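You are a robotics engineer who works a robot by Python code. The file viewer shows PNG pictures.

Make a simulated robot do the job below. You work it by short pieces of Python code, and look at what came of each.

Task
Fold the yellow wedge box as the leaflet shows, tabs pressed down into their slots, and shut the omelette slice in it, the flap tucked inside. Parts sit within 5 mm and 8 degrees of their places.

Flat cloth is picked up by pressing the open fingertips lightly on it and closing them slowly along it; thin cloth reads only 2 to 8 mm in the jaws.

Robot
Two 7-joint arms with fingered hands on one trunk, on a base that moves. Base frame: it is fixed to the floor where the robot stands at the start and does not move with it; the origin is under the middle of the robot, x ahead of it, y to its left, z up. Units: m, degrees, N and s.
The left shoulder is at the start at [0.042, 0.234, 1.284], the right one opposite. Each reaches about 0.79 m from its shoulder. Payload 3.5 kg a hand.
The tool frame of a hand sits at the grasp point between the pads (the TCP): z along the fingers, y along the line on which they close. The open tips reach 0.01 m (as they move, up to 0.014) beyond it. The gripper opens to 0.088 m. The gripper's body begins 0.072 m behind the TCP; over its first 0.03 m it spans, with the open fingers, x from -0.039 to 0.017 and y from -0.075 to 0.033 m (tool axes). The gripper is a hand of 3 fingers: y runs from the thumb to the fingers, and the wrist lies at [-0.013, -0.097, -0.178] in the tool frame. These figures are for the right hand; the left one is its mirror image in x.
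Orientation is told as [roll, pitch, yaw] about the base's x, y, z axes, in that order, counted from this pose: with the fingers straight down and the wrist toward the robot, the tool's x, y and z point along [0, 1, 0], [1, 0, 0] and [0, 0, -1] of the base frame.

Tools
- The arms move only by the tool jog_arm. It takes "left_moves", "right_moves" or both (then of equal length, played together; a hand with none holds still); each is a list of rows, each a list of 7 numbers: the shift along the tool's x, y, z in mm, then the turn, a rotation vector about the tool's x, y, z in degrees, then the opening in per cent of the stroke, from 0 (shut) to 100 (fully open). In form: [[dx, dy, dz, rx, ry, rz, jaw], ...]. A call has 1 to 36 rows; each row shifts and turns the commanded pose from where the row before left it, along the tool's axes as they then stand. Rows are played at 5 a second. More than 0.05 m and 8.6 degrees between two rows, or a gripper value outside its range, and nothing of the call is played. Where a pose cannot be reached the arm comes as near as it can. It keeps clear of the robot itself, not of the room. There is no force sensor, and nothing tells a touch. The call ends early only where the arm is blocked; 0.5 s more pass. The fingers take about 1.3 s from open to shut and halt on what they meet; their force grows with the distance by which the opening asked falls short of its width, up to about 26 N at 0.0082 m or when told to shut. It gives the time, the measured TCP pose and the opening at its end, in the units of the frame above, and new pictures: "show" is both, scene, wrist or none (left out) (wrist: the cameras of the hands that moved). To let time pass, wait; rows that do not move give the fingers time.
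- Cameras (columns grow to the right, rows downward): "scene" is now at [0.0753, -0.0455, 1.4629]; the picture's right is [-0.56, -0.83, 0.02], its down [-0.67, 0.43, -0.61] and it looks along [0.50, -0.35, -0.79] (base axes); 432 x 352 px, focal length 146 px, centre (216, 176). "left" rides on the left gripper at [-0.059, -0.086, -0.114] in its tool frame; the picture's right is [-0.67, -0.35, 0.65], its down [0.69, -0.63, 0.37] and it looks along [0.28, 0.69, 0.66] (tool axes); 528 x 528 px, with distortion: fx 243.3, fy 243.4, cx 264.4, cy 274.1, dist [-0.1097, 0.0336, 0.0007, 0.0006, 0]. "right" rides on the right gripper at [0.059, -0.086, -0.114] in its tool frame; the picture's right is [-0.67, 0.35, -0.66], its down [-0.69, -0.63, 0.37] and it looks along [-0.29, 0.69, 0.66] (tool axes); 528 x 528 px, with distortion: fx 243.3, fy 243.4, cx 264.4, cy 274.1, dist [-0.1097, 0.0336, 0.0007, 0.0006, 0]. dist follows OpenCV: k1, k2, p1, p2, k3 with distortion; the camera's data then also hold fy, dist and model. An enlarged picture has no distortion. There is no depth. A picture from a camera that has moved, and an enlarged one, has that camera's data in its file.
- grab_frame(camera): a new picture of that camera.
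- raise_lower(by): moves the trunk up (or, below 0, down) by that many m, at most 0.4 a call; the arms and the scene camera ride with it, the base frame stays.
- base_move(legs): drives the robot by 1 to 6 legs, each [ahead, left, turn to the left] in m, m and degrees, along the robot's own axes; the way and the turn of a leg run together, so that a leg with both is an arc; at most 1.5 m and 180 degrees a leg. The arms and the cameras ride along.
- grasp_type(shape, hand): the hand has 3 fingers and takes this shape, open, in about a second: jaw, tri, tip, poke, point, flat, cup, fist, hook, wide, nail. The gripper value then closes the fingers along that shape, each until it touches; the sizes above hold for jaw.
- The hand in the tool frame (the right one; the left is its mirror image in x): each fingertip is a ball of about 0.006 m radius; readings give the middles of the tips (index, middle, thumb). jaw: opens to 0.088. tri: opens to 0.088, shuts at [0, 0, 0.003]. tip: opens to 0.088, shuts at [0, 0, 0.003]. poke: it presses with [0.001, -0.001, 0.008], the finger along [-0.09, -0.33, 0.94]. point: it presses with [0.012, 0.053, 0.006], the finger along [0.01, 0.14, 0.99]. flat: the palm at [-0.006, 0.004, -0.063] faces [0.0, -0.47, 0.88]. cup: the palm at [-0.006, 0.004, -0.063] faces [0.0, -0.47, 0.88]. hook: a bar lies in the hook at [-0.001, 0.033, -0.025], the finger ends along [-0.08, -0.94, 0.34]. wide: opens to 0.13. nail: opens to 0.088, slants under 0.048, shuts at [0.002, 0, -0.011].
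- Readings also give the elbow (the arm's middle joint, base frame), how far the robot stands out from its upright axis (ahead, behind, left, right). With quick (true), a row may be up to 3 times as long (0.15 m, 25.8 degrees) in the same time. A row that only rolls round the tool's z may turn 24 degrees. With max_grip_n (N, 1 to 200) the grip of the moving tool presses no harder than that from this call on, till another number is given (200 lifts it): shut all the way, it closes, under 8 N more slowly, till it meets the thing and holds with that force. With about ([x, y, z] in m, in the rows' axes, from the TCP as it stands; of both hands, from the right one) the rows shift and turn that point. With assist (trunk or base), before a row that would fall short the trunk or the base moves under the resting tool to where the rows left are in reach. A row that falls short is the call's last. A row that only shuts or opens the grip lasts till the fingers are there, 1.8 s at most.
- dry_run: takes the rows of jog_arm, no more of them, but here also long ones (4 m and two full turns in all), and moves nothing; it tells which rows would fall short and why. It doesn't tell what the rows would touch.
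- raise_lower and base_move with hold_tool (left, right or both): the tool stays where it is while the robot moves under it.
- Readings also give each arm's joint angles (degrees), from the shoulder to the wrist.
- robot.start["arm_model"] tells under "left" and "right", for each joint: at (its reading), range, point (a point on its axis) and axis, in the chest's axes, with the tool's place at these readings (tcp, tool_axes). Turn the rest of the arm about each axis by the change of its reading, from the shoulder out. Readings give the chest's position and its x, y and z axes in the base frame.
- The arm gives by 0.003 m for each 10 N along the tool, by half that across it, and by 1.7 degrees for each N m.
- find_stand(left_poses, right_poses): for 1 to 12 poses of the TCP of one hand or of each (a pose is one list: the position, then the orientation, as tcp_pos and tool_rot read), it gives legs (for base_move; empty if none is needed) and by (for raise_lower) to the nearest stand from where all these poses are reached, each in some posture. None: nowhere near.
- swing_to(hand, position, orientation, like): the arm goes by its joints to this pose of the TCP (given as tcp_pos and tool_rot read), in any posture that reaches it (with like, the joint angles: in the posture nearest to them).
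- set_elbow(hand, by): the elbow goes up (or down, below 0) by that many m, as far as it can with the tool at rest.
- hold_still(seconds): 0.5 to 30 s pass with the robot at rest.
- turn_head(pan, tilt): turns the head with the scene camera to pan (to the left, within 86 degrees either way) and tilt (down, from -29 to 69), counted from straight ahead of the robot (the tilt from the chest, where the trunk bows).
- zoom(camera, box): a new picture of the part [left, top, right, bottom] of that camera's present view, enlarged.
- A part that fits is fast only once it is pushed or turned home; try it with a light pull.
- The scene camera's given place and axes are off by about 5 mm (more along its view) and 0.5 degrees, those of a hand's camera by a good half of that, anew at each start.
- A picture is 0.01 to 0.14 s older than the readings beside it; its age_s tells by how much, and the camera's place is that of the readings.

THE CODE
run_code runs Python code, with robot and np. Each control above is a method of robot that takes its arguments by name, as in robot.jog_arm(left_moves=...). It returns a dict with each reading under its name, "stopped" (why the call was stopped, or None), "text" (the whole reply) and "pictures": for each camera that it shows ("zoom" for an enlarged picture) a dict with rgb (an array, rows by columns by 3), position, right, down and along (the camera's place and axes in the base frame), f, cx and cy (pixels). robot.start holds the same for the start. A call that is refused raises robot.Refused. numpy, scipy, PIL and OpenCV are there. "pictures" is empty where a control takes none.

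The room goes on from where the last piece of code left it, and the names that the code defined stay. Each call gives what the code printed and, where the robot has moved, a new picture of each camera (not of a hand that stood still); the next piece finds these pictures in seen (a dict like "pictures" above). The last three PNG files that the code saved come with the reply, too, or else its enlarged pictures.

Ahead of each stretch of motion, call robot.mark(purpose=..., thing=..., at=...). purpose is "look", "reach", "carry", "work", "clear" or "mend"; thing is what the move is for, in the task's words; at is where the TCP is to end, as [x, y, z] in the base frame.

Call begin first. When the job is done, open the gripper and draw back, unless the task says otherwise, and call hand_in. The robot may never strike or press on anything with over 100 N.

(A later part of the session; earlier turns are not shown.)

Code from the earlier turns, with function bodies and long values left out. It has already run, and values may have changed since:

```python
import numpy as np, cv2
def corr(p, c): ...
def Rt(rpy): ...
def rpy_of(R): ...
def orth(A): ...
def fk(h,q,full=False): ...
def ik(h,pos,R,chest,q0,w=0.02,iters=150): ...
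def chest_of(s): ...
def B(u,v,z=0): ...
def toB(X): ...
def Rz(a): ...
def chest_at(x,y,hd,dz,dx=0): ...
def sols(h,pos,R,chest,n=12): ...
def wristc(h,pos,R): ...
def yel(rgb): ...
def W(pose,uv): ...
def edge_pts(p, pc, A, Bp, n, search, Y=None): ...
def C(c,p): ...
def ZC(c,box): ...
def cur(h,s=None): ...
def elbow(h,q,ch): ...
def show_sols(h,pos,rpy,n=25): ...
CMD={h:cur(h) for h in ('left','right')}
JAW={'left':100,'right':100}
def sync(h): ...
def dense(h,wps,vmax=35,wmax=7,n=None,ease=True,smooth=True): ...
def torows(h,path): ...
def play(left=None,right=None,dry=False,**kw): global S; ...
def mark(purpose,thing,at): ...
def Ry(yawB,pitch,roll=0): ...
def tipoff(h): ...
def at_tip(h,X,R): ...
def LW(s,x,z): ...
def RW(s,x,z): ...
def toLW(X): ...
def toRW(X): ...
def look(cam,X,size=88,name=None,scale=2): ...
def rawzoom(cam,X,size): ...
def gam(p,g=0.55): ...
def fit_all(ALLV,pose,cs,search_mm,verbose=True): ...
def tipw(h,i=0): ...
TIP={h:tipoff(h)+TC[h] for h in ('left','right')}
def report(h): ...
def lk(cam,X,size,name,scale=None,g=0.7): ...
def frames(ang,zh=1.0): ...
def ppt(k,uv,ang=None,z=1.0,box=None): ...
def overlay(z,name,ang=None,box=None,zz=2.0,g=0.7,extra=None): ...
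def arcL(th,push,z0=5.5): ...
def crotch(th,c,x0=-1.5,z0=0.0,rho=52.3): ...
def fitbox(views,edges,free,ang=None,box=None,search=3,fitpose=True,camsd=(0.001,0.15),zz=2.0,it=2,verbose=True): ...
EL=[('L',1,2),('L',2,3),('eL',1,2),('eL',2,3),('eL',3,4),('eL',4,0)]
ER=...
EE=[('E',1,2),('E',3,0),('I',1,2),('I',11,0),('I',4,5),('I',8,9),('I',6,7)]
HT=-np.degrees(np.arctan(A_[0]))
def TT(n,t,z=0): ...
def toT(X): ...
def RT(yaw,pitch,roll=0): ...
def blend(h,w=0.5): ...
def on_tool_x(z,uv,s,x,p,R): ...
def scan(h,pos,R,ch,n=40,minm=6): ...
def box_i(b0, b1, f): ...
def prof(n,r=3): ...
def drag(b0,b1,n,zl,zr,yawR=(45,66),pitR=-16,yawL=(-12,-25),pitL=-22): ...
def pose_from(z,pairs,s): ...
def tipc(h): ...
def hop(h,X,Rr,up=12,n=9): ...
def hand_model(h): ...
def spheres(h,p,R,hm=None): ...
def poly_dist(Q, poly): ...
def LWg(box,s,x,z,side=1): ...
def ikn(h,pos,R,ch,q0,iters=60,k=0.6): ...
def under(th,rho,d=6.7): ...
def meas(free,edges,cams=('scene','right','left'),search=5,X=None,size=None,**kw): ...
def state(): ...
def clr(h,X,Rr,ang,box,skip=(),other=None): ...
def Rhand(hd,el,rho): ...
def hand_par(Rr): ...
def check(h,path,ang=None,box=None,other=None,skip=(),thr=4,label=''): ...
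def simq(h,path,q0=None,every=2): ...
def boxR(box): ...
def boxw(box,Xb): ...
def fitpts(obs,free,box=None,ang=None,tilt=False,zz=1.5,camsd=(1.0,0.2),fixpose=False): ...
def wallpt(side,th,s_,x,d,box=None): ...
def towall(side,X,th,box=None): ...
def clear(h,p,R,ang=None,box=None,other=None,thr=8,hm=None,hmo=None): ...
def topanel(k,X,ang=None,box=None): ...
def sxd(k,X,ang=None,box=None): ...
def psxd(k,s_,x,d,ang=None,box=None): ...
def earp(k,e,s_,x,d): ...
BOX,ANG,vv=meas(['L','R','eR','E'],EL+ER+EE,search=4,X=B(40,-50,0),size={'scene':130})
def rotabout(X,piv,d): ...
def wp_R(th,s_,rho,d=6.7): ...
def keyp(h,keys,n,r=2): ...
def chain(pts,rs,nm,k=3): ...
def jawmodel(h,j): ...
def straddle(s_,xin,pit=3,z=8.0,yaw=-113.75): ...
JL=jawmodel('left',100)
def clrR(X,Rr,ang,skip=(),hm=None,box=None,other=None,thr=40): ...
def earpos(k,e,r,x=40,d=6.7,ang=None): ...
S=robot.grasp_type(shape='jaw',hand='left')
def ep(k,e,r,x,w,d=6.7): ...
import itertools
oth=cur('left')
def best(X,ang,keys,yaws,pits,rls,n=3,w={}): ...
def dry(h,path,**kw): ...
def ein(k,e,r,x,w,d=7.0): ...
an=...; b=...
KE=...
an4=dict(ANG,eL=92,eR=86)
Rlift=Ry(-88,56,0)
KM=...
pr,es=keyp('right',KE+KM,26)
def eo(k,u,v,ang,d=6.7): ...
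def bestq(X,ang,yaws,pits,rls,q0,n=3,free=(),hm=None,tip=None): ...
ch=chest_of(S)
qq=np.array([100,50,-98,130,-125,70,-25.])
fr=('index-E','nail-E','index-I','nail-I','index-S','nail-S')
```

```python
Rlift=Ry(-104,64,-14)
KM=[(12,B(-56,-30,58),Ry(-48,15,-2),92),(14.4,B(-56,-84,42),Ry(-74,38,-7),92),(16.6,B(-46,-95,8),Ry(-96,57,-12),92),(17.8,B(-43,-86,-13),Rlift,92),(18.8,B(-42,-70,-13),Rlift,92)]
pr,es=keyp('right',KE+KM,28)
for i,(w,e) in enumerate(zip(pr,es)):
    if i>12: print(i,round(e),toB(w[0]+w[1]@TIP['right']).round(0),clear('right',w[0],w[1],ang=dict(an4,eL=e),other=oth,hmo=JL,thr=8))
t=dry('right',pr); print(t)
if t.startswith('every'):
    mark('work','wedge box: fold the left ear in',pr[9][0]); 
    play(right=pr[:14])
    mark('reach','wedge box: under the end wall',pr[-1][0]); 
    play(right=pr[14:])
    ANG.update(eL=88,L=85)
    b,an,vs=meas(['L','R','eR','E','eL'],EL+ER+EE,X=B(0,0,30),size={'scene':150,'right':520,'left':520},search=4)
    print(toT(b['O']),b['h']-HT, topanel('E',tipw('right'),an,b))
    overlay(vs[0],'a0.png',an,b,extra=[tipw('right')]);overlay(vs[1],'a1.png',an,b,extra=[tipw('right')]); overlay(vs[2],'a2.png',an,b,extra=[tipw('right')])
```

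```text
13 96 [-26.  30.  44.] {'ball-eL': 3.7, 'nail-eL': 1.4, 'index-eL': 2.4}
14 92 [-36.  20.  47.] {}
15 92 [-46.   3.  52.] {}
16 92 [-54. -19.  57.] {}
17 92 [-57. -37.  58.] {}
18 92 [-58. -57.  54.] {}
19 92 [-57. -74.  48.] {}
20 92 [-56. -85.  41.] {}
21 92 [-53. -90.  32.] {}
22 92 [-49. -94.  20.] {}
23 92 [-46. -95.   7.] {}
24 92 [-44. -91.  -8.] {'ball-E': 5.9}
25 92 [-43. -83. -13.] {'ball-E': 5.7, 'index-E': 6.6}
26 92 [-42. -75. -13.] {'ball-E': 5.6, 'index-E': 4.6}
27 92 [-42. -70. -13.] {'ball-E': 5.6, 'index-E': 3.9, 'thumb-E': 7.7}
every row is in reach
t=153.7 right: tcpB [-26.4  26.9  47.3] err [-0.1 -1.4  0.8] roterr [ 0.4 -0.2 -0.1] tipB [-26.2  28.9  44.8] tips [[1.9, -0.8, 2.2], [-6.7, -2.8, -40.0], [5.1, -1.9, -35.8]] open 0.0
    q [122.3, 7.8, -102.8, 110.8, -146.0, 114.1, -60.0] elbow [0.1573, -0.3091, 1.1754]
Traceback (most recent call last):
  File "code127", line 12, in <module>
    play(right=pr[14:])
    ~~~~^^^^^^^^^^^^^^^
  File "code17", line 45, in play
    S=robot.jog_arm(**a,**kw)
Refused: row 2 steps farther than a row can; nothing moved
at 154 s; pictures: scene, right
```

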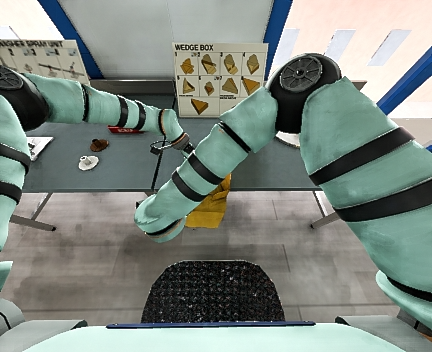

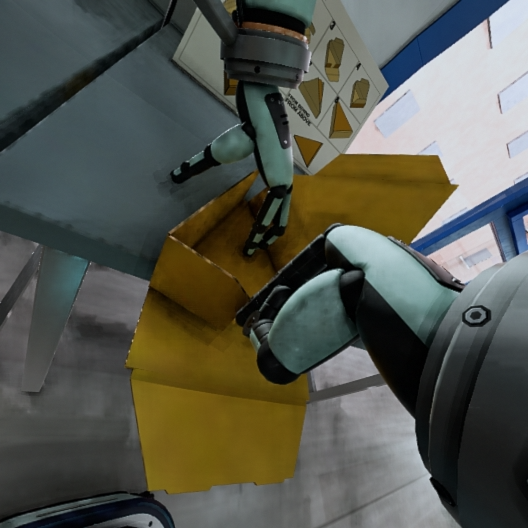

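```python
def steps(h,path):
    r=np.array(torows(h,path)); return np.linalg.norm(r[:,:3],axis=1).max().round(1),np.linalg.norm(r[:,3:6],axis=1).max().round(1)
K=[(0,tipc('right'),CMD['right'][1]),(1.3,B(-40,12,51),Ry(-28,-2,2)),(4.6,B(-56,-32,58),Ry(-48,15,-2)),(9,B(-56,-84,42),Ry(-74,38,-7)),(13,B(-46,-95,8),Ry(-96,57,-12)),(15,B(-43,-86,-13),Rlift),(16.2,B(-42,-70,-13),Rlift)]
pr,_=keyp('right',K,18,r=1); print(steps('right',pr))
check('right',pr,ang=an4,other=oth,thr=6)
t=dry('right',pr); print(t)
if t.startswith('every'):
    play(right=pr)
    ANG.update(eL=88,L=85)
    b,an,vs=meas(['L','R','eR','E','eL'],EL+ER+EE,X=B(0,0,30),size={'scene':150,'right':520,'left':520},search=4)
    print(toT(b['O']),b['h']-HT, topanel('E',tipw('right'),an,b))
    overlay(vs[0],'a0.png',an,b,extra=[tipw('right')]);overlay(vs[1],'a1.png',an,b,extra=[tipw('right')]); overlay(vs[2],'a2.png',an,b,extra=[tipw('right')])
```

```text
(np.float64(16.6), np.float64(7.6))
 right 18 {'ball-eL': (5.9, 0), 'index-eL': (5.5, 0), 'ball-E': (5.6, 16), 'index-E': (3.9, 17)}
every row is in reach
t=157.7 right: tcpB [-42.6 -73.3 -13.4] err [ 1.2 -0.6 -0.7] roterr [ 0.2 -0.1 -0.2] tipB [-40.9 -71.  -14.6] tips [[1.9, 0.1, 2.2], [-6.7, -2.8, -40.0], [5.1, -1.9, -35.8]] open 0.0
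    q [55.3, 55.4, -63.2, 129.5, -131.9, 74.2, -24.4] elbow [0.0127, -0.6048, 0.9607]
box shift [ 0.1 -0.8  0. ] turn 0.0 {'L': (np.float64(80.1), np.float64(0.3)), 'R': (np.float64(78.9), np.float64(0.1)), 'eR': (np.float64(87.1), np.float64(0.4)), 'E': (np.float64(-2.4), np.float64(0.2)), 'eL': (np.float64(84.0), np.float64(0.5))} rms mm 0.28 edges [(0, 'E1'), (0, 'E3'), (0, 'I1'), (0, 'I11'), (0, 'I4'), (0, 'I6'), (0, 'I8'), (0, 'L1'), (0, 'L2'), (0, 'R3'), (0, 'eL1'), (0, 'flap1'), (0, 'flap2'), (0, 'flap3'), (0, 'lid1'), (0, 'lid3'), (1, 'I1'), (1, 'I4'), (1, 'I6'), (1, 'I8'), (1, 'eL1'), (1, 'eL2'), (1, 'eL3'), (1, 'eR1'), (1, 'eR3'), (2, 'E1'), (2, 'I1'), (2, 'I11'), (2, 'I4'), (2, 'I6'), (2, 'I8'), (2, 'R3'), (2, 'eR1'), (2, 'eR2'), (2, 'eR3'), (2, 'lid1')]
[ -28.3025 -122.2183   -0.0001] -3.423261135861013 [-41.6558 -70.2479 -13.8742]
at 158 s; pictures: scene, right, a0.png, a1.png, a2.png
```

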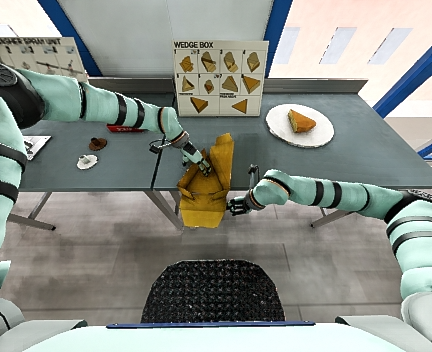

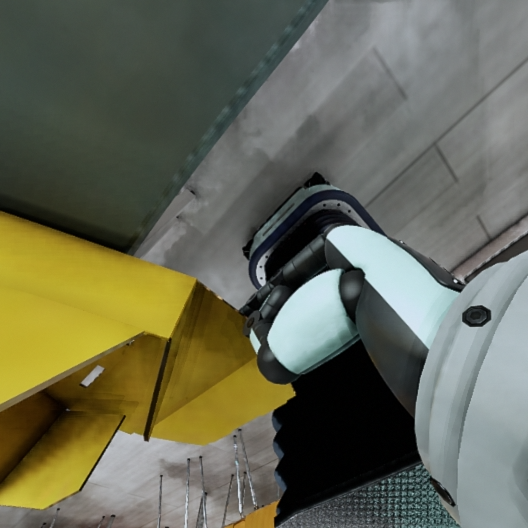

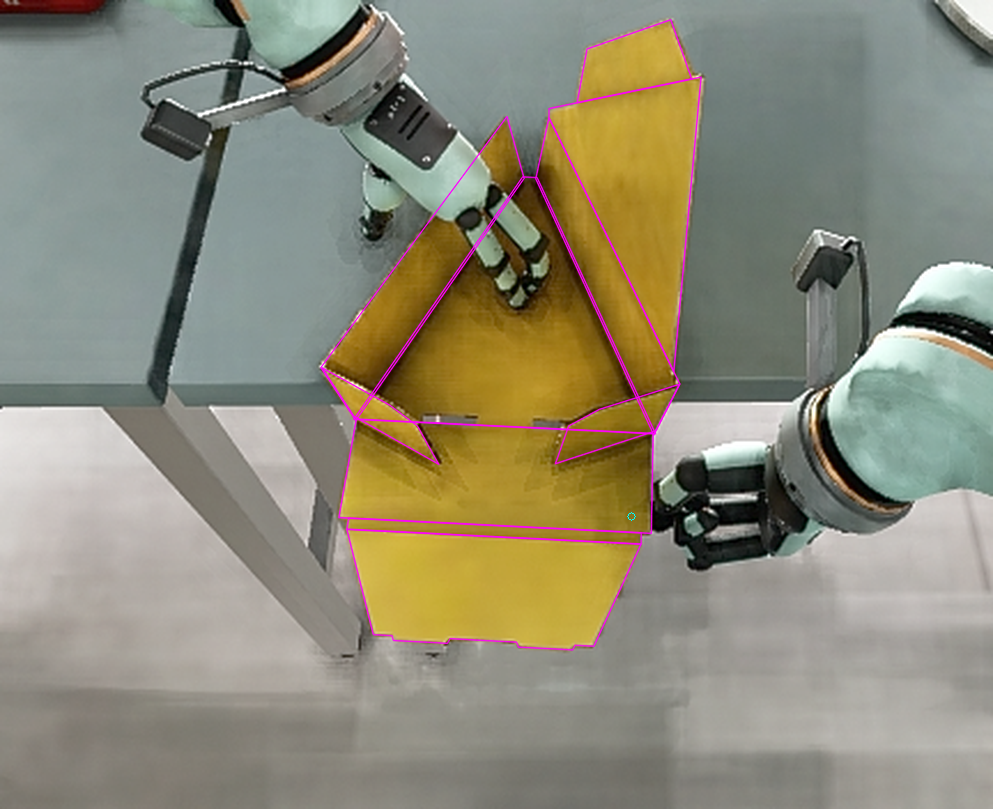

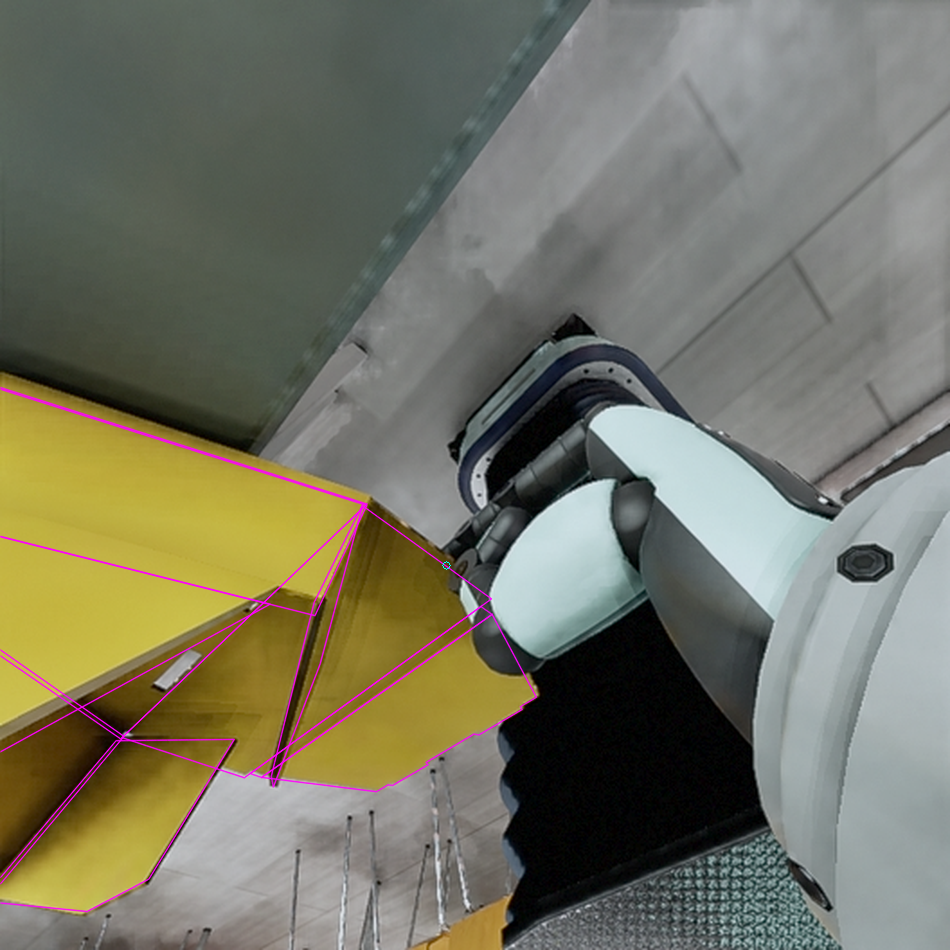

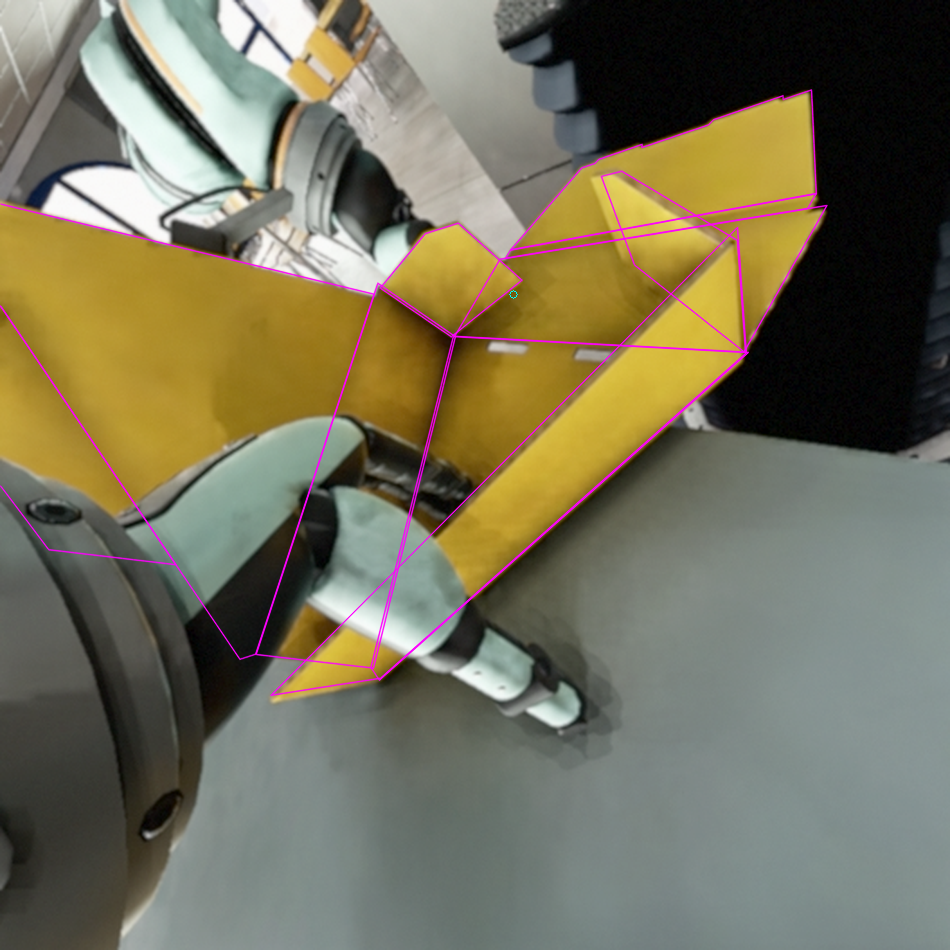

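```python
BOX.update(O=(BOX['O']+b['O'])/2,h=(BOX['h']+b['h'])/2); ANG.update(an)
def Ep(E_,u,v,d=6.7): return eo('E',u,v,dict(ANG,E=E_),d)
K=[(0,tipc('right'),CMD['right'][1],-2),(1.2,Ep(4,-42,-67),Ry(-105,65,-15),5),(3.2,Ep(28,-42,-65),Ry(-109,66,-16),30),(5.4,Ep(55,-42,-64),Ry(-114,65,-16),56)]
pr,es=keyp('right',K,9); print(steps('right',pr))
check('right',pr,ang=[dict(ANG,E=e) for e in es],other=oth,thr=6)
t=dry('right',pr); print(t)
if t.startswith('every'):
    mark('work','wedge box: fold the end wall up',pr[-1][0])
    play(right=pr)
    ANG.update(E=56,eL=98,eR=98,L=76,R=76)
    z=lk('scene',B(0,0,40),120,'a0.png'); overlay(z,'a0.png')
    z=lk('left',B(0,0,40),420,'a1.png'); overlay(z,'a1.png')
```

```text
(np.float64(7.0), np.float64(1.8))
 right 9 {'ball-E': (-0.5, 8), 'index-E': (-2.2, 3), 'middle-E': (3.5, 4), 'thumb-E': (4.2, 7), 'thumb-S': (3.9, 8), 'thumb-I': (3.8, 8)}
every row is in reach
t=159.9 right: tcpB [-29.6 -68.6  31.5] err [ 2.2 -2.2 -0.4] roterr [ 0.5 -0.1  0.2] tipB [-27.1 -66.6  29.4] tips [[2.4, 0.8, 2.6], [-6.7, -2.8, -40.0], [5.1, -1.9, -35.8]] open 0.0
    q [57.6, 55.9, -57.8, 133.6, -132.1, 77.9, -14.0] elbow [0.0197, -0.6104, 0.9739]
at 160 s; pictures: scene, right, a0.png, a1.png
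```

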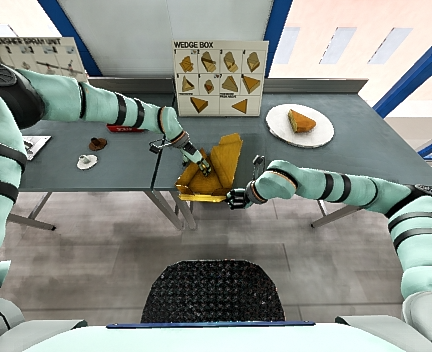

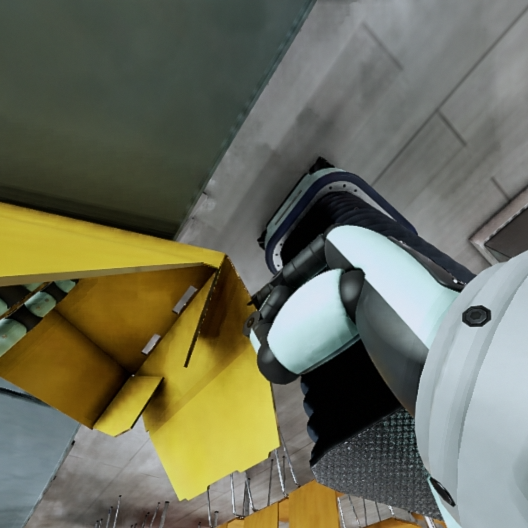

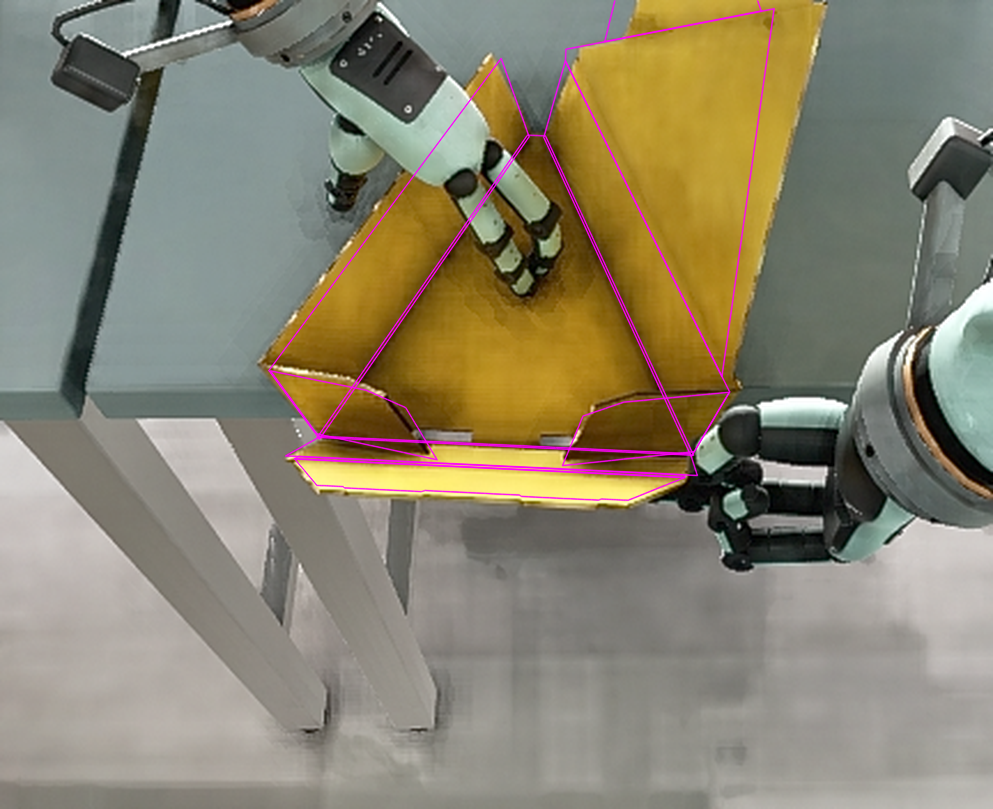

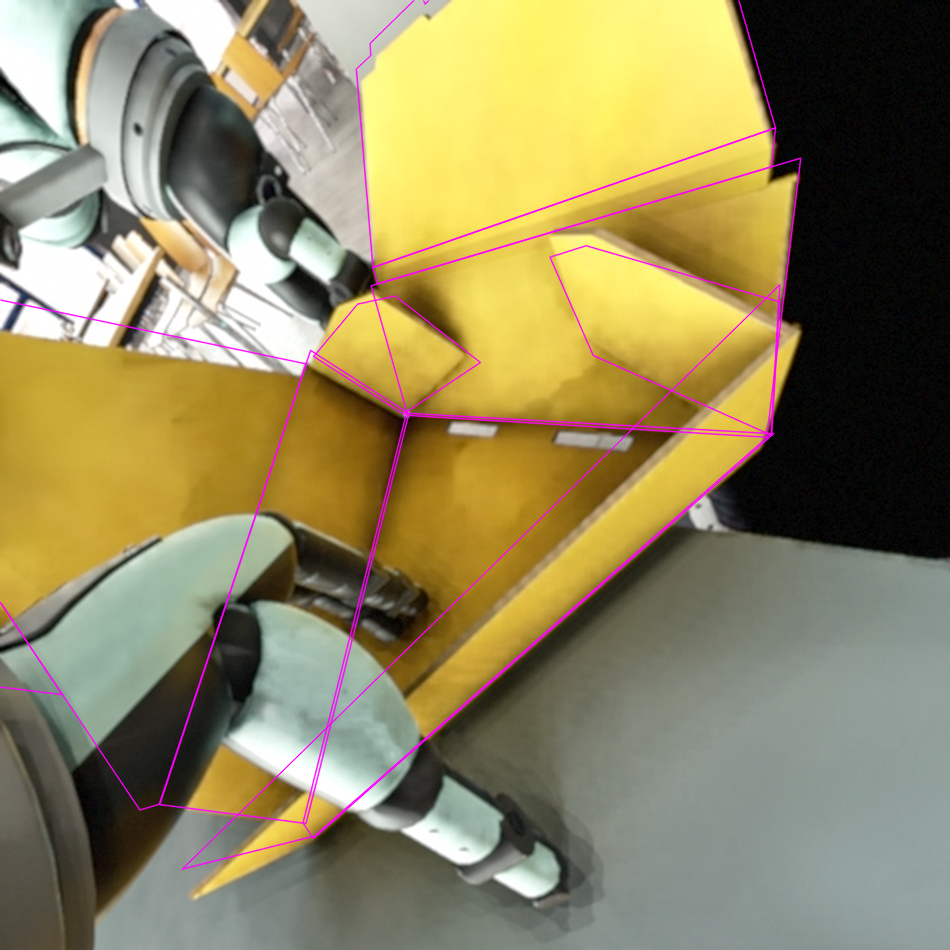

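```python
ANG.update(L=70,R=69)
K=[(0,tipc('right'),CMD['right'][1],(56,0)),(1.8,Ep(75,-43,-63),Ry(-112,62,-12),(75,0)),(3.4,Ep(92,-44,-60),Ry(-106,55,-5),(90,0)),(4.0,Ep(92,-45,-58),Ry(-104,52,-3),(90,0)),
   (6.5,B(-4,-42,64),Ry(-96,38,0),(88,4)),(9,B(8,-27,78),Ry(-82,22,-3),(85,18)),(11.5,B(25,-18,77),Ry(-66,8,-6),(82,36)),(13.5,B(35,-14,68),Ry(-54,0,-6),(80,50))]
pr,Es=keyp('right',[k[:3]+(k[3][0],) for k in K],19); _,Ss=keyp('right',[k[:3]+(k[3][1],) for k in K],19); print(steps('right',pr))
for i,(w,e,s_) in enumerate(zip(pr,Es,Ss)):
    an_=dict(ANG,E=e,S=s_,I=s_,eL=min(114,e+30),eR=min(114,e+30))
    print(i,round(e),round(s_),toB(w[0]+w[1]@TIP['right']).round(0),clear('right',w[0],w[1],ang=an_,other=oth,hmo=JL,thr=4),{k:v for k,v in clear('left',*cur('left'),ang=an_,hm=JL,thr=20).items() if k.endswith('-I')})
print(dry('right',pr)); simq('right',pr,every=4)
```

```text
(np.float64(8.8), np.float64(7.1))
0 59 0 [-28. -64.  33.] {'ball-E': -0.7, 'index-E': -2.0, 'thumb-S': 3.5, 'thumb-I': 3.3} {}
1 64 0 [-25. -64.  36.] {'ball-E': -1.1, 'index-E': -2.3, 'thumb-S': 3.0, 'thumb-I': 2.1} {}
2 73 0 [-19. -63.  40.] {'ball-E': -1.3, 'index-E': -2.2, 'thumb-S': 2.9, 'thumb-I': -0.0} {}
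3 80 0 [-12. -62.  43.] {'ball-E': -2.6, 'nail-E': 3.7, 'index-E': -3.4, 'index-S': 2.3, 'thumb-S': 4.0, 'thumb-I': -2.6} {}
4 88 0 [ -6. -60.  45.] {'ball-eR': 3.9, 'ball-E': -3.6, 'nail-E': 1.7, 'index-E': -4.1, 'index-S': 0.4, 'thumb-I': -5.2} {}
5 90 0 [ -5. -58.  46.] {'ball-eR': 3.3, 'index-eR': 3.5, 'ball-E': -2.7, 'nail-E': 2.2, 'index-E': -3.1, 'ball-S': 3.8, 'index-S': -1.3, 'index-I': 2.6, 'thumb-I': -6.3} {}
6 89 1 [ -5. -54.  50.] {'ball-eR': 3.8, 'index-eR': 3.9, 'ball-E': -3.2, 'nail-E': 1.8, 'index-E': -4.1, 'ball-S': 0.0, 'index-S': -4.1, 'index-I': -2.8, 'thumb-I': -6.6} {}
7 89 2 [ -5. -48.  57.] {'ball-E': -3.6, 'nail-E': 1.1, 'index-E': -2.3, 'ball-S': -4.0, 'index-S': -4.7, 'ball-I': -0.8, 'index-I': -5.0, 'thumb-I': -6.3} {}
8 88 4 [ -4. -43.  63.] {'ball-E': 2.0, 'nail-E': -0.3, 'ball-S': -3.8, 'nail-S': -0.4, 'index-S': -1.8, 'ball-I': -4.9, 'index-I': -5.9, 'thumb-I': -6.1} {}
9 87 8 [ -2. -38.  69.] {'ball-S': 1.7, 'nail-S': -1.2, 'ball-I': -5.7, 'nail-I': -1.5, 'index-I': -6.9, 'thumb-I': -3.7} {}
10 86 12 [  2. -33.  74.] {'ball-I': -5.7, 'nail-I': -0.2, 'index-I': -7.0, 'middle-I': 2.8, 'thumb-I': -0.5} {}
11 85 17 [  6. -28.  78.] {'ball-I': -5.4, 'nail-I': 1.7, 'index-I': -7.0, 'middle-I': 1.2, 'thumb-I': 2.7} {}
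12 84 22 [ 11. -25.  78.] {'ball-I': -4.6, 'nail-I': 3.4, 'index-I': -6.6, 'middle-I': 1.0} {}
13 83 28 [ 17. -22.  78.] {'ball-I': -4.8, 'index-I': -6.1, 'middle-I': 3.2, 'camera-other wrist': 27.1} {}
14 82 33 [ 23. -19.  77.] {'ball-I': -5.7, 'nail-I': 2.8, 'index-I': -4.7, 'camera-other wrist': 18.3} {}
15 82 39 [ 27. -17.  76.] {'ball-I': -3.5, 'nail-I': -0.4, 'index-I': -0.6, 'camera-other wrist': 17.8} {}
16 81 44 [ 31. -15.  73.] {'ball-I': -1.0, 'nail-I': -1.5, 'index-I': 2.6, 'camera-other wrist': 23.3} {}
17 80 48 [ 34. -14.  70.] {'ball-I': 0.5, 'nail-I': 0.1, 'camera-other wrist': 28.7} {}
18 80 50 [ 35. -14.  68.] {'ball-I': 1.4, 'nail-I': 1.2} {}
every row is in reach
   0 [  59.   56.  -58.  133. -132.   79.  -13.] 0.0 11
   4 [  71.   52.  -63.  130. -134.   90.  -11.] 0.0 14
   8 [  90.   43.  -73.  121. -129.  105.  -17.] 0.0 23
   12 [ 109.   30.  -87.  103. -121.  116.  -44.] 0.0 41
   16 [ 120.   18. -100.   93. -122.  118.  -66.] 0.0 41
   18 [ 122.   16. -102.   93. -124.  117.  -68.] 0.0 39
at 160 s; pictures: scene
```

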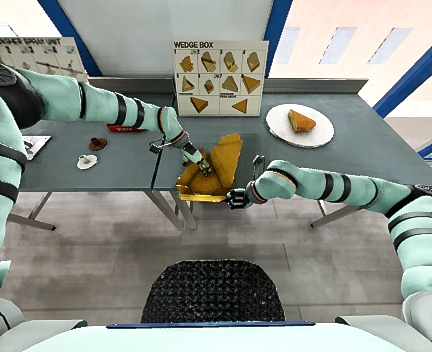

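```python
K=[(0,tipc('right'),CMD['right'][1],(56,0)),(1.8,Ep(75,-43,-63),Ry(-108,63,-6),(75,0)),(3.4,Ep(93,-44,-60),Ry(-100,57,5),(91,0)),(4.0,Ep(93,-45,-58),Ry(-98,54,6),(91,0)),
   (6.6,B(-6,-42,64),Ry(-88,36,6),(88,4)),(9.2,B(5,-27,79),Ry(-70,16,0),(85,20)),(11.6,B(24,-18,78),Ry(-52,2,-4),(82,38)),(13.5,B(35,-14,68),Ry(-40,-3,-5),(80,50))]
pr,Es=keyp('right',[k[:3]+(k[3][0],) for k in K],20); _,Ss=keyp('right',[k[:3]+(k[3][1],) for k in K],20); print(steps('right',pr))
for i,(w,e,s_) in enumerate(zip(pr,Es,Ss)):
    an_=dict(ANG,E=e,S=s_,I=s_,eL=min(114,e+30),eR=min(114,e+30))
    c={k:v for k,v in clear('right',w[0],w[1],ang=an_,other=oth,hmo=JL,thr=3).items() if k.split('-')[0] not in ('ball','nail','index')}
    if c: print(i,round(e),round(s_),c)
t=dry('right',pr); print(t)
if t.startswith('every') and steps('right',pr)[1]<8.5:
    mark('work','wedge box: end wall upright, roll the inner wall over the ears',pr[-1][0])
    play(right=pr)
    ANG.update(E=80,S=50,I=50,eL=108,eR=108,L=76,R=76)
    z=lk('scene',B(0,0,40),120,'a0.png'); overlay(z,'a0.png')
    zl=lk('left',B(10,10,40),420,'a1.png'); overlay(zl,'a1.png')
    zr=lk('right',B(10,0,40),520,'a2.png'); overlay(zr,'a2.png')
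```

```text
(np.float64(8.2), np.float64(8.4))
1 64 0 {'thumb-S': 2.8, 'thumb-I': 1.8}
2 72 0 {'thumb-S': 3.0, 'thumb-I': -0.1}
3 80 0 {'thumb-I': -1.9}
4 87 0 {'thumb-I': -3.6}
5 91 0 {'thumb-I': -2.1}
6 90 1 {'thumb-I': -2.8}
7 90 2 {'thumb-I': -2.5}
8 89 3 {'thumb-I': -1.8}
9 88 5 {'thumb-I': -0.5}
every row is in reach
t=164.6 right: tcpB [ 34.6 -17.3  72.8] err [-0.1 -1.5  2.1] roterr [0.4 0.  0. ] tipB [ 33.5 -13.8  71.4] tips [[2.2, -3.0, 0.8], [-6.7, -2.8, -40.0], [4.5, -1.8, -33.9]] open 0.0
    q [121.5, 17.7, -101.6, 100.3, -133.2, 116.6, -72.5] elbow [0.1604, -0.3579, 1.1856]
at 165 s; pictures: scene, right, a0.png, a1.png, a2.png
```

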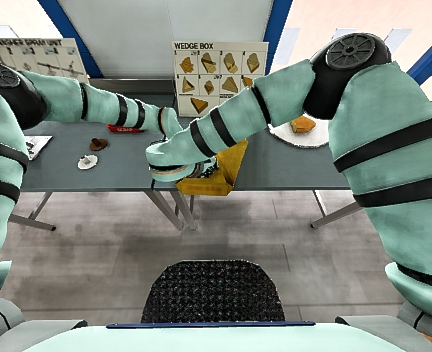

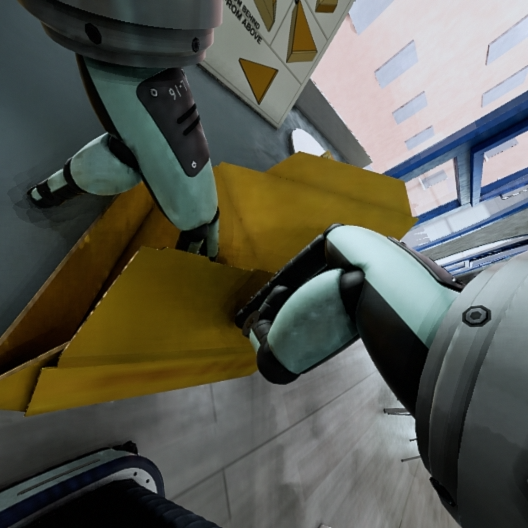

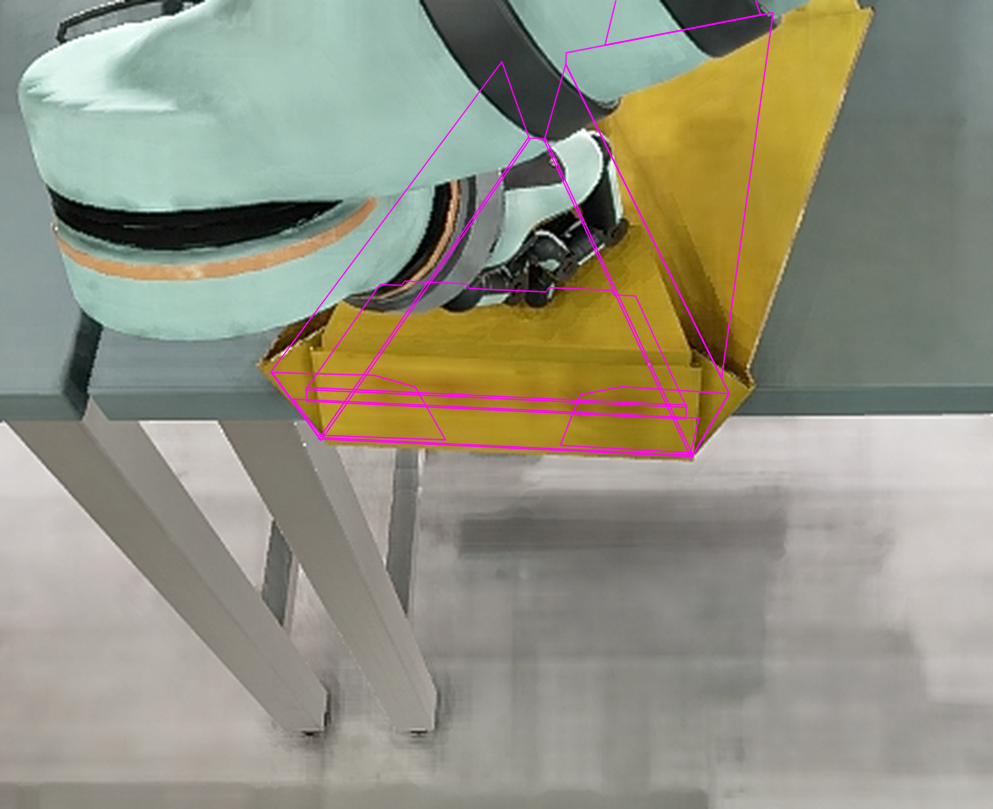

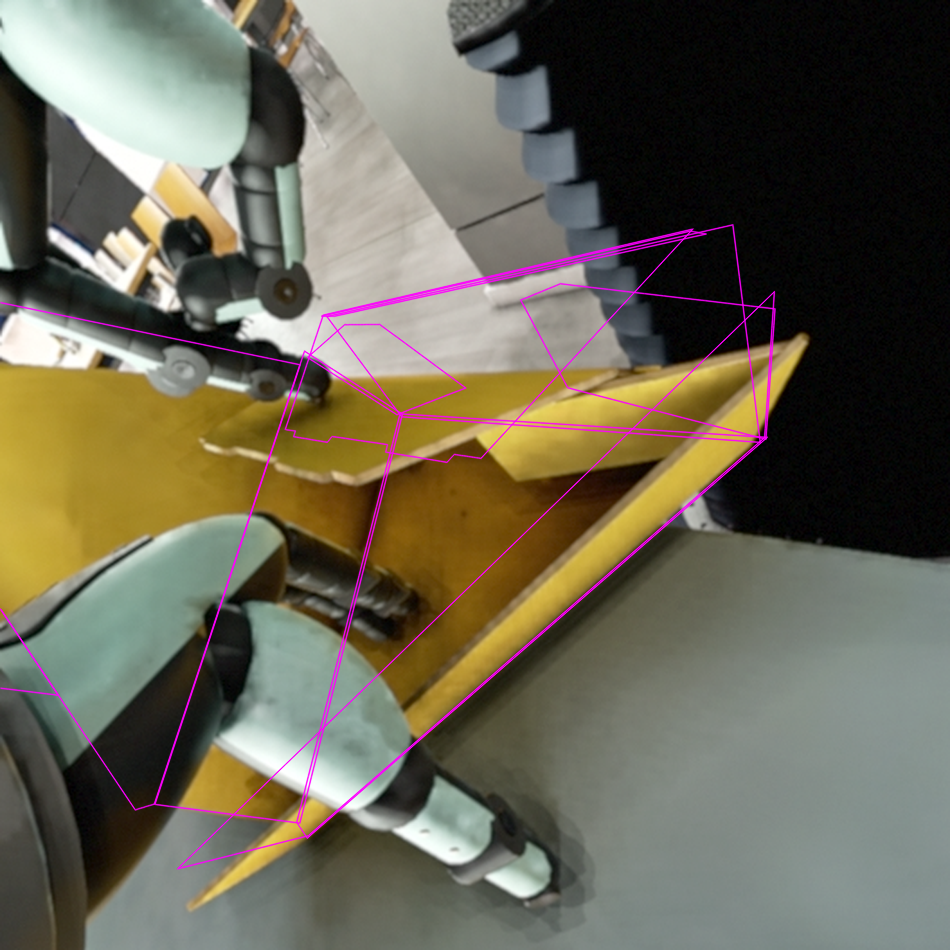

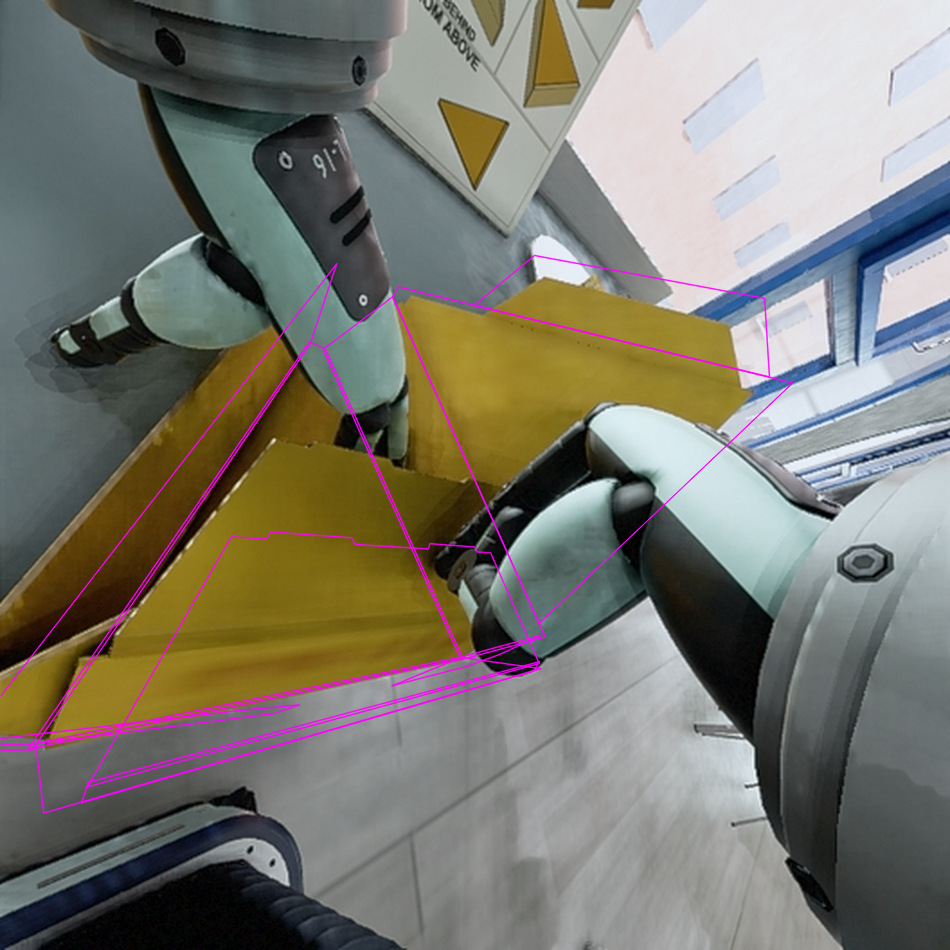

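```python
zs=z
obs=[(zl,(357,484),'I',(-110.8,53)),(zl,(201,441),'I',(-110.8,-53)),(zl,(803,338),'L',(21,129)),(zl,(190,908),'L',(195,52.4)),(zl,(520,480),'eL',(-53.5,105.9)),(zl,(477,437),'eL',(-37.8,142.4)),
     (zr,(274,440),'I',(-110.8,53)),(zr,(78,660),'E',(-54.4,79.7)),(zr,(47,745),'floor',(0,81.2)),(zr,(112,656),'S',(-54.4,74.6)),(zr,(116,634),'S',(-60.2,74.6)),(zr,(752,396),'lid',(138.7,-226.1)),(zr,(545,278),'flap',(201.5,-127.2)),
     (zs,(312,350),'E',(-54.4,79.7)),(zs,(703,368),'E',(-54.4,-79.7)),(zs,(261,362),'L',(21,129)),(zs,(753,383),'R',(21,-129)),(zs,(324,440),'floor',(0,81.2)),(zs,(694,457),'floor',(0,-81.2)),(zs,(872,9),'lid',(138.7,-226.1)),(zs,(645,225),'I',(-110.8,-53))]
b,an,vs=fitpts(obs,['E','S','I','L','R','eL'],ang=dict(ANG,E=108,S=22,I=22,L=64,R=64,eL=120,eR=120),zz=1.0)
an['eR']=an['eL']
overlay(vs[0],'a1.png',an,b,zz=1); overlay(vs[1],'a2.png',an,b,zz=1); overlay(vs[2],'a0.png',an,b,zz=1)
print(topanel('I',tipw('right'),an,b))
```

```text
T [ -26.5 -124.2   -0. ] hd -3.5 tilt [0 0] {'E': (np.float64(105.6), np.float64(1.2)), 'S': (np.float64(19.1), np.float64(18.3)), 'I': (np.float64(28.9), np.float64(18.8)), 'L': (np.float64(64.5), np.float64(1.4)), 'R': (np.float64(63.8), np.float64(0.5)), 'eL': (np.float64(140.4), np.float64(1.2))} res [0.6 0.5 0.4 1.2 1.  1.2 1.  0.9 3.2 0.9 1.8 1.  0.6 1.1 0.9 1.9 2.8 1.1 1.7 1.5 0.6]
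[-78.2471 -11.4762  -5.8064]
at 165 s; pictures: a1.png, a2.png, a0.png
```

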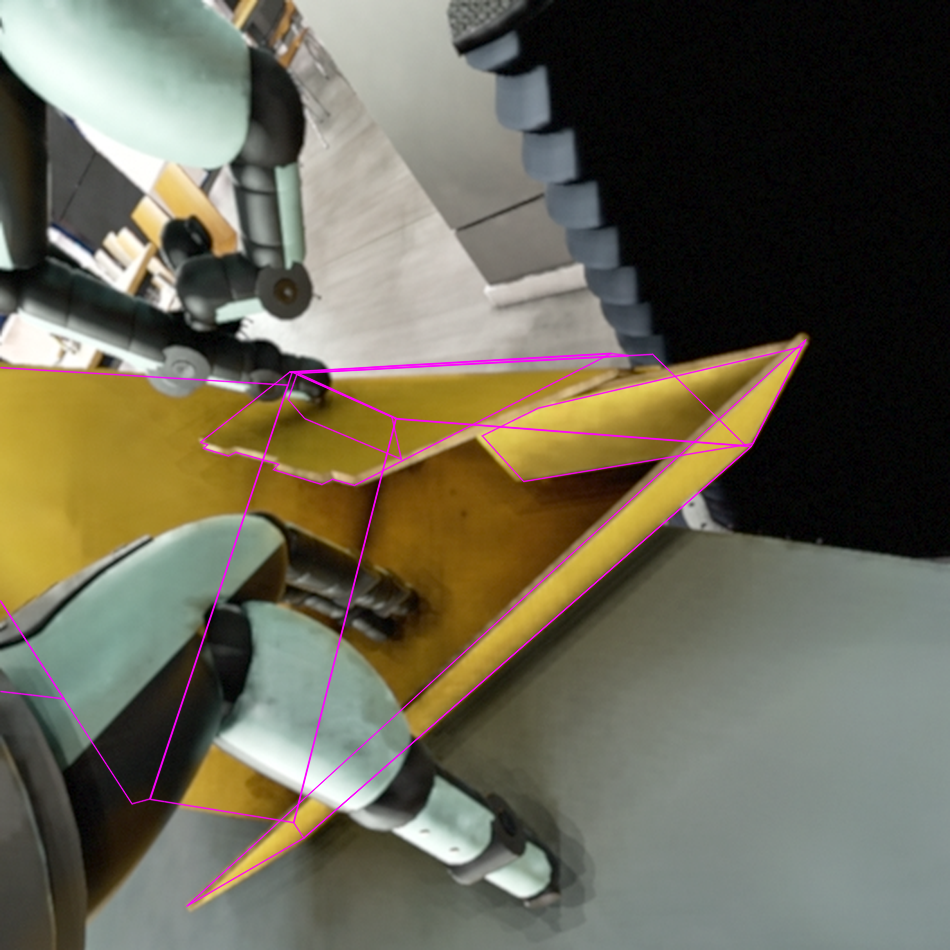

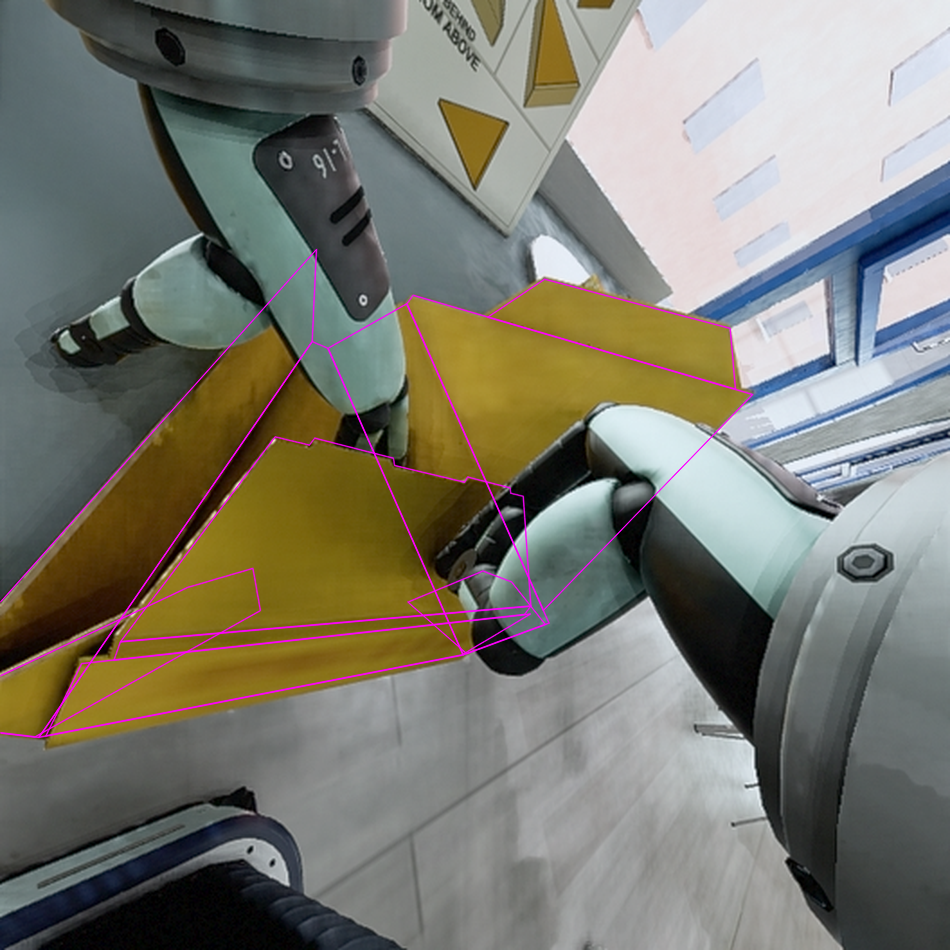

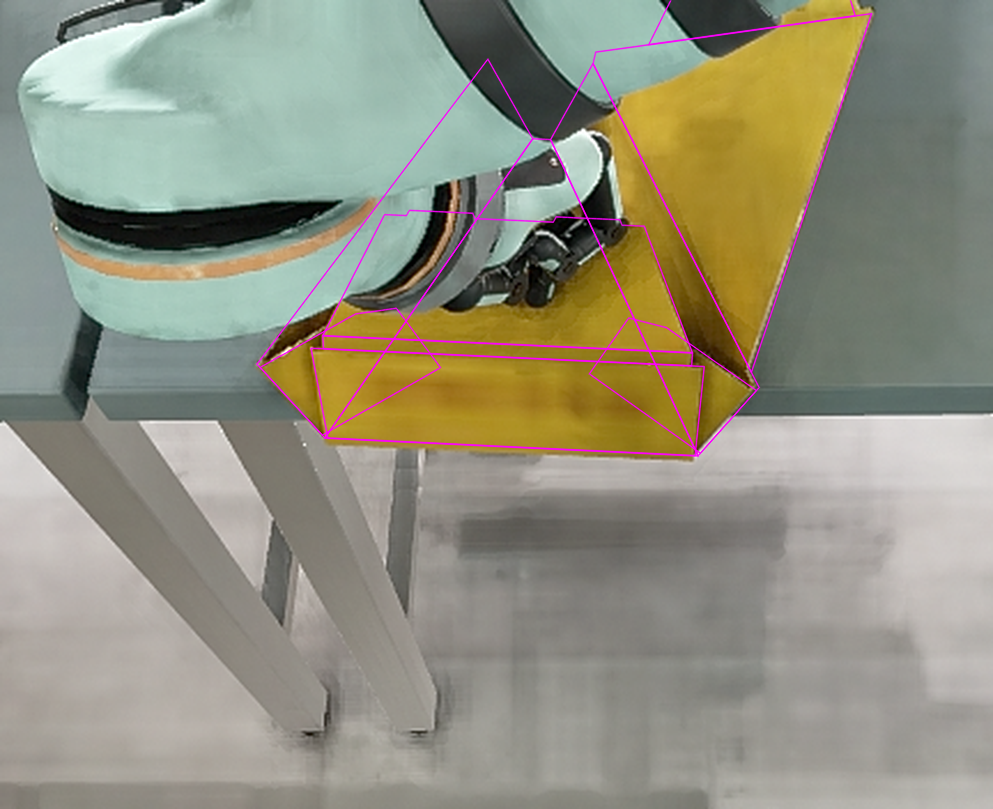

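```python
Rj=Ry(-3,-6,0)
K=[(0,tipc('right'),CMD['right'][1]),(2,B(12,-12,82),Ry(-32,-3,-4)),(4,B(-16,-8,96),Ry(-20,-4,-2)),(7,B(-56,-2,110),Rj)]
pr,_=keyp('right',K,10); print(steps('right',pr))
t=dry('right',pr); print(t)
print(clear('right',*pr[-1][:2],ang=dict(ANG,E=74,S=20,I=20),hm=jawmodel('right',100),other=oth,hmo=JL,thr=25))
if t.startswith('every'):
    mark('reach','wedge box: regrip the inner wall with thumb and fingers',pr[-1][0])
    play(right=pr)
    S=robot.grasp_type(shape='jaw',hand='right'); JAW['right']=100.0; report('right')
    ANG.update(E=74,S=20,I=20,eL=102,eR=102,L=72,R=72)
    zs=lk('scene',B(0,0,40),120,'a0.png'); overlay(zs,'a0.png',zz=1)
    zl=lk('left',B(10,10,50),460,'a1.png'); overlay(zl,'a1.png',zz=1)
    zr=lk('right',B(10,0,40),520,'a2.png'); overlay(zr,'a2.png',zz=1)
```

```text
(np.float64(14.1), np.float64(5.4))
every row is in reach
{'itip-I': 9.1, 'index-I': 12.2, 'mtip-I': 7.9, 'middle-I': 10.3}
t=167.1 right: tcpB [-54.6  -5.9 111.8] err [ 0.8 -2.1 -0.8] roterr [ 0.3  0.  -0.1] tipB [-54.9  -4.3 109.3] tips [[1.7, -0.6, 2.2], [-6.7, -2.8, -40.0], [5.2, -3.6, -33.5]] open 0.0
    q [127.9, 21.3, -97.3, 130.3, -146.8, 109.2, -70.0] elbow [0.1458, -0.3619, 1.2398]
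t=168.0 right: tcpB [-54.5  -6.  111.7] err [ 0.9 -2.2 -0.9] roterr [ 0.3  0.  -0.2] tipB [ -6.   -4.1 112.9] tips [[4.7, 48.2, 3.5], [-9.1, 45.2, 3.3], [1.0, -47.0, 1.7]] open 0.0789
    q [127.9, 21.4, -97.2, 130.2, -146.7, 109.2, -70.0] elbow [0.1458, -0.3619, 1.2398]
at 168 s; pictures: scene, right, a0.png, a1.png, a2.png
```

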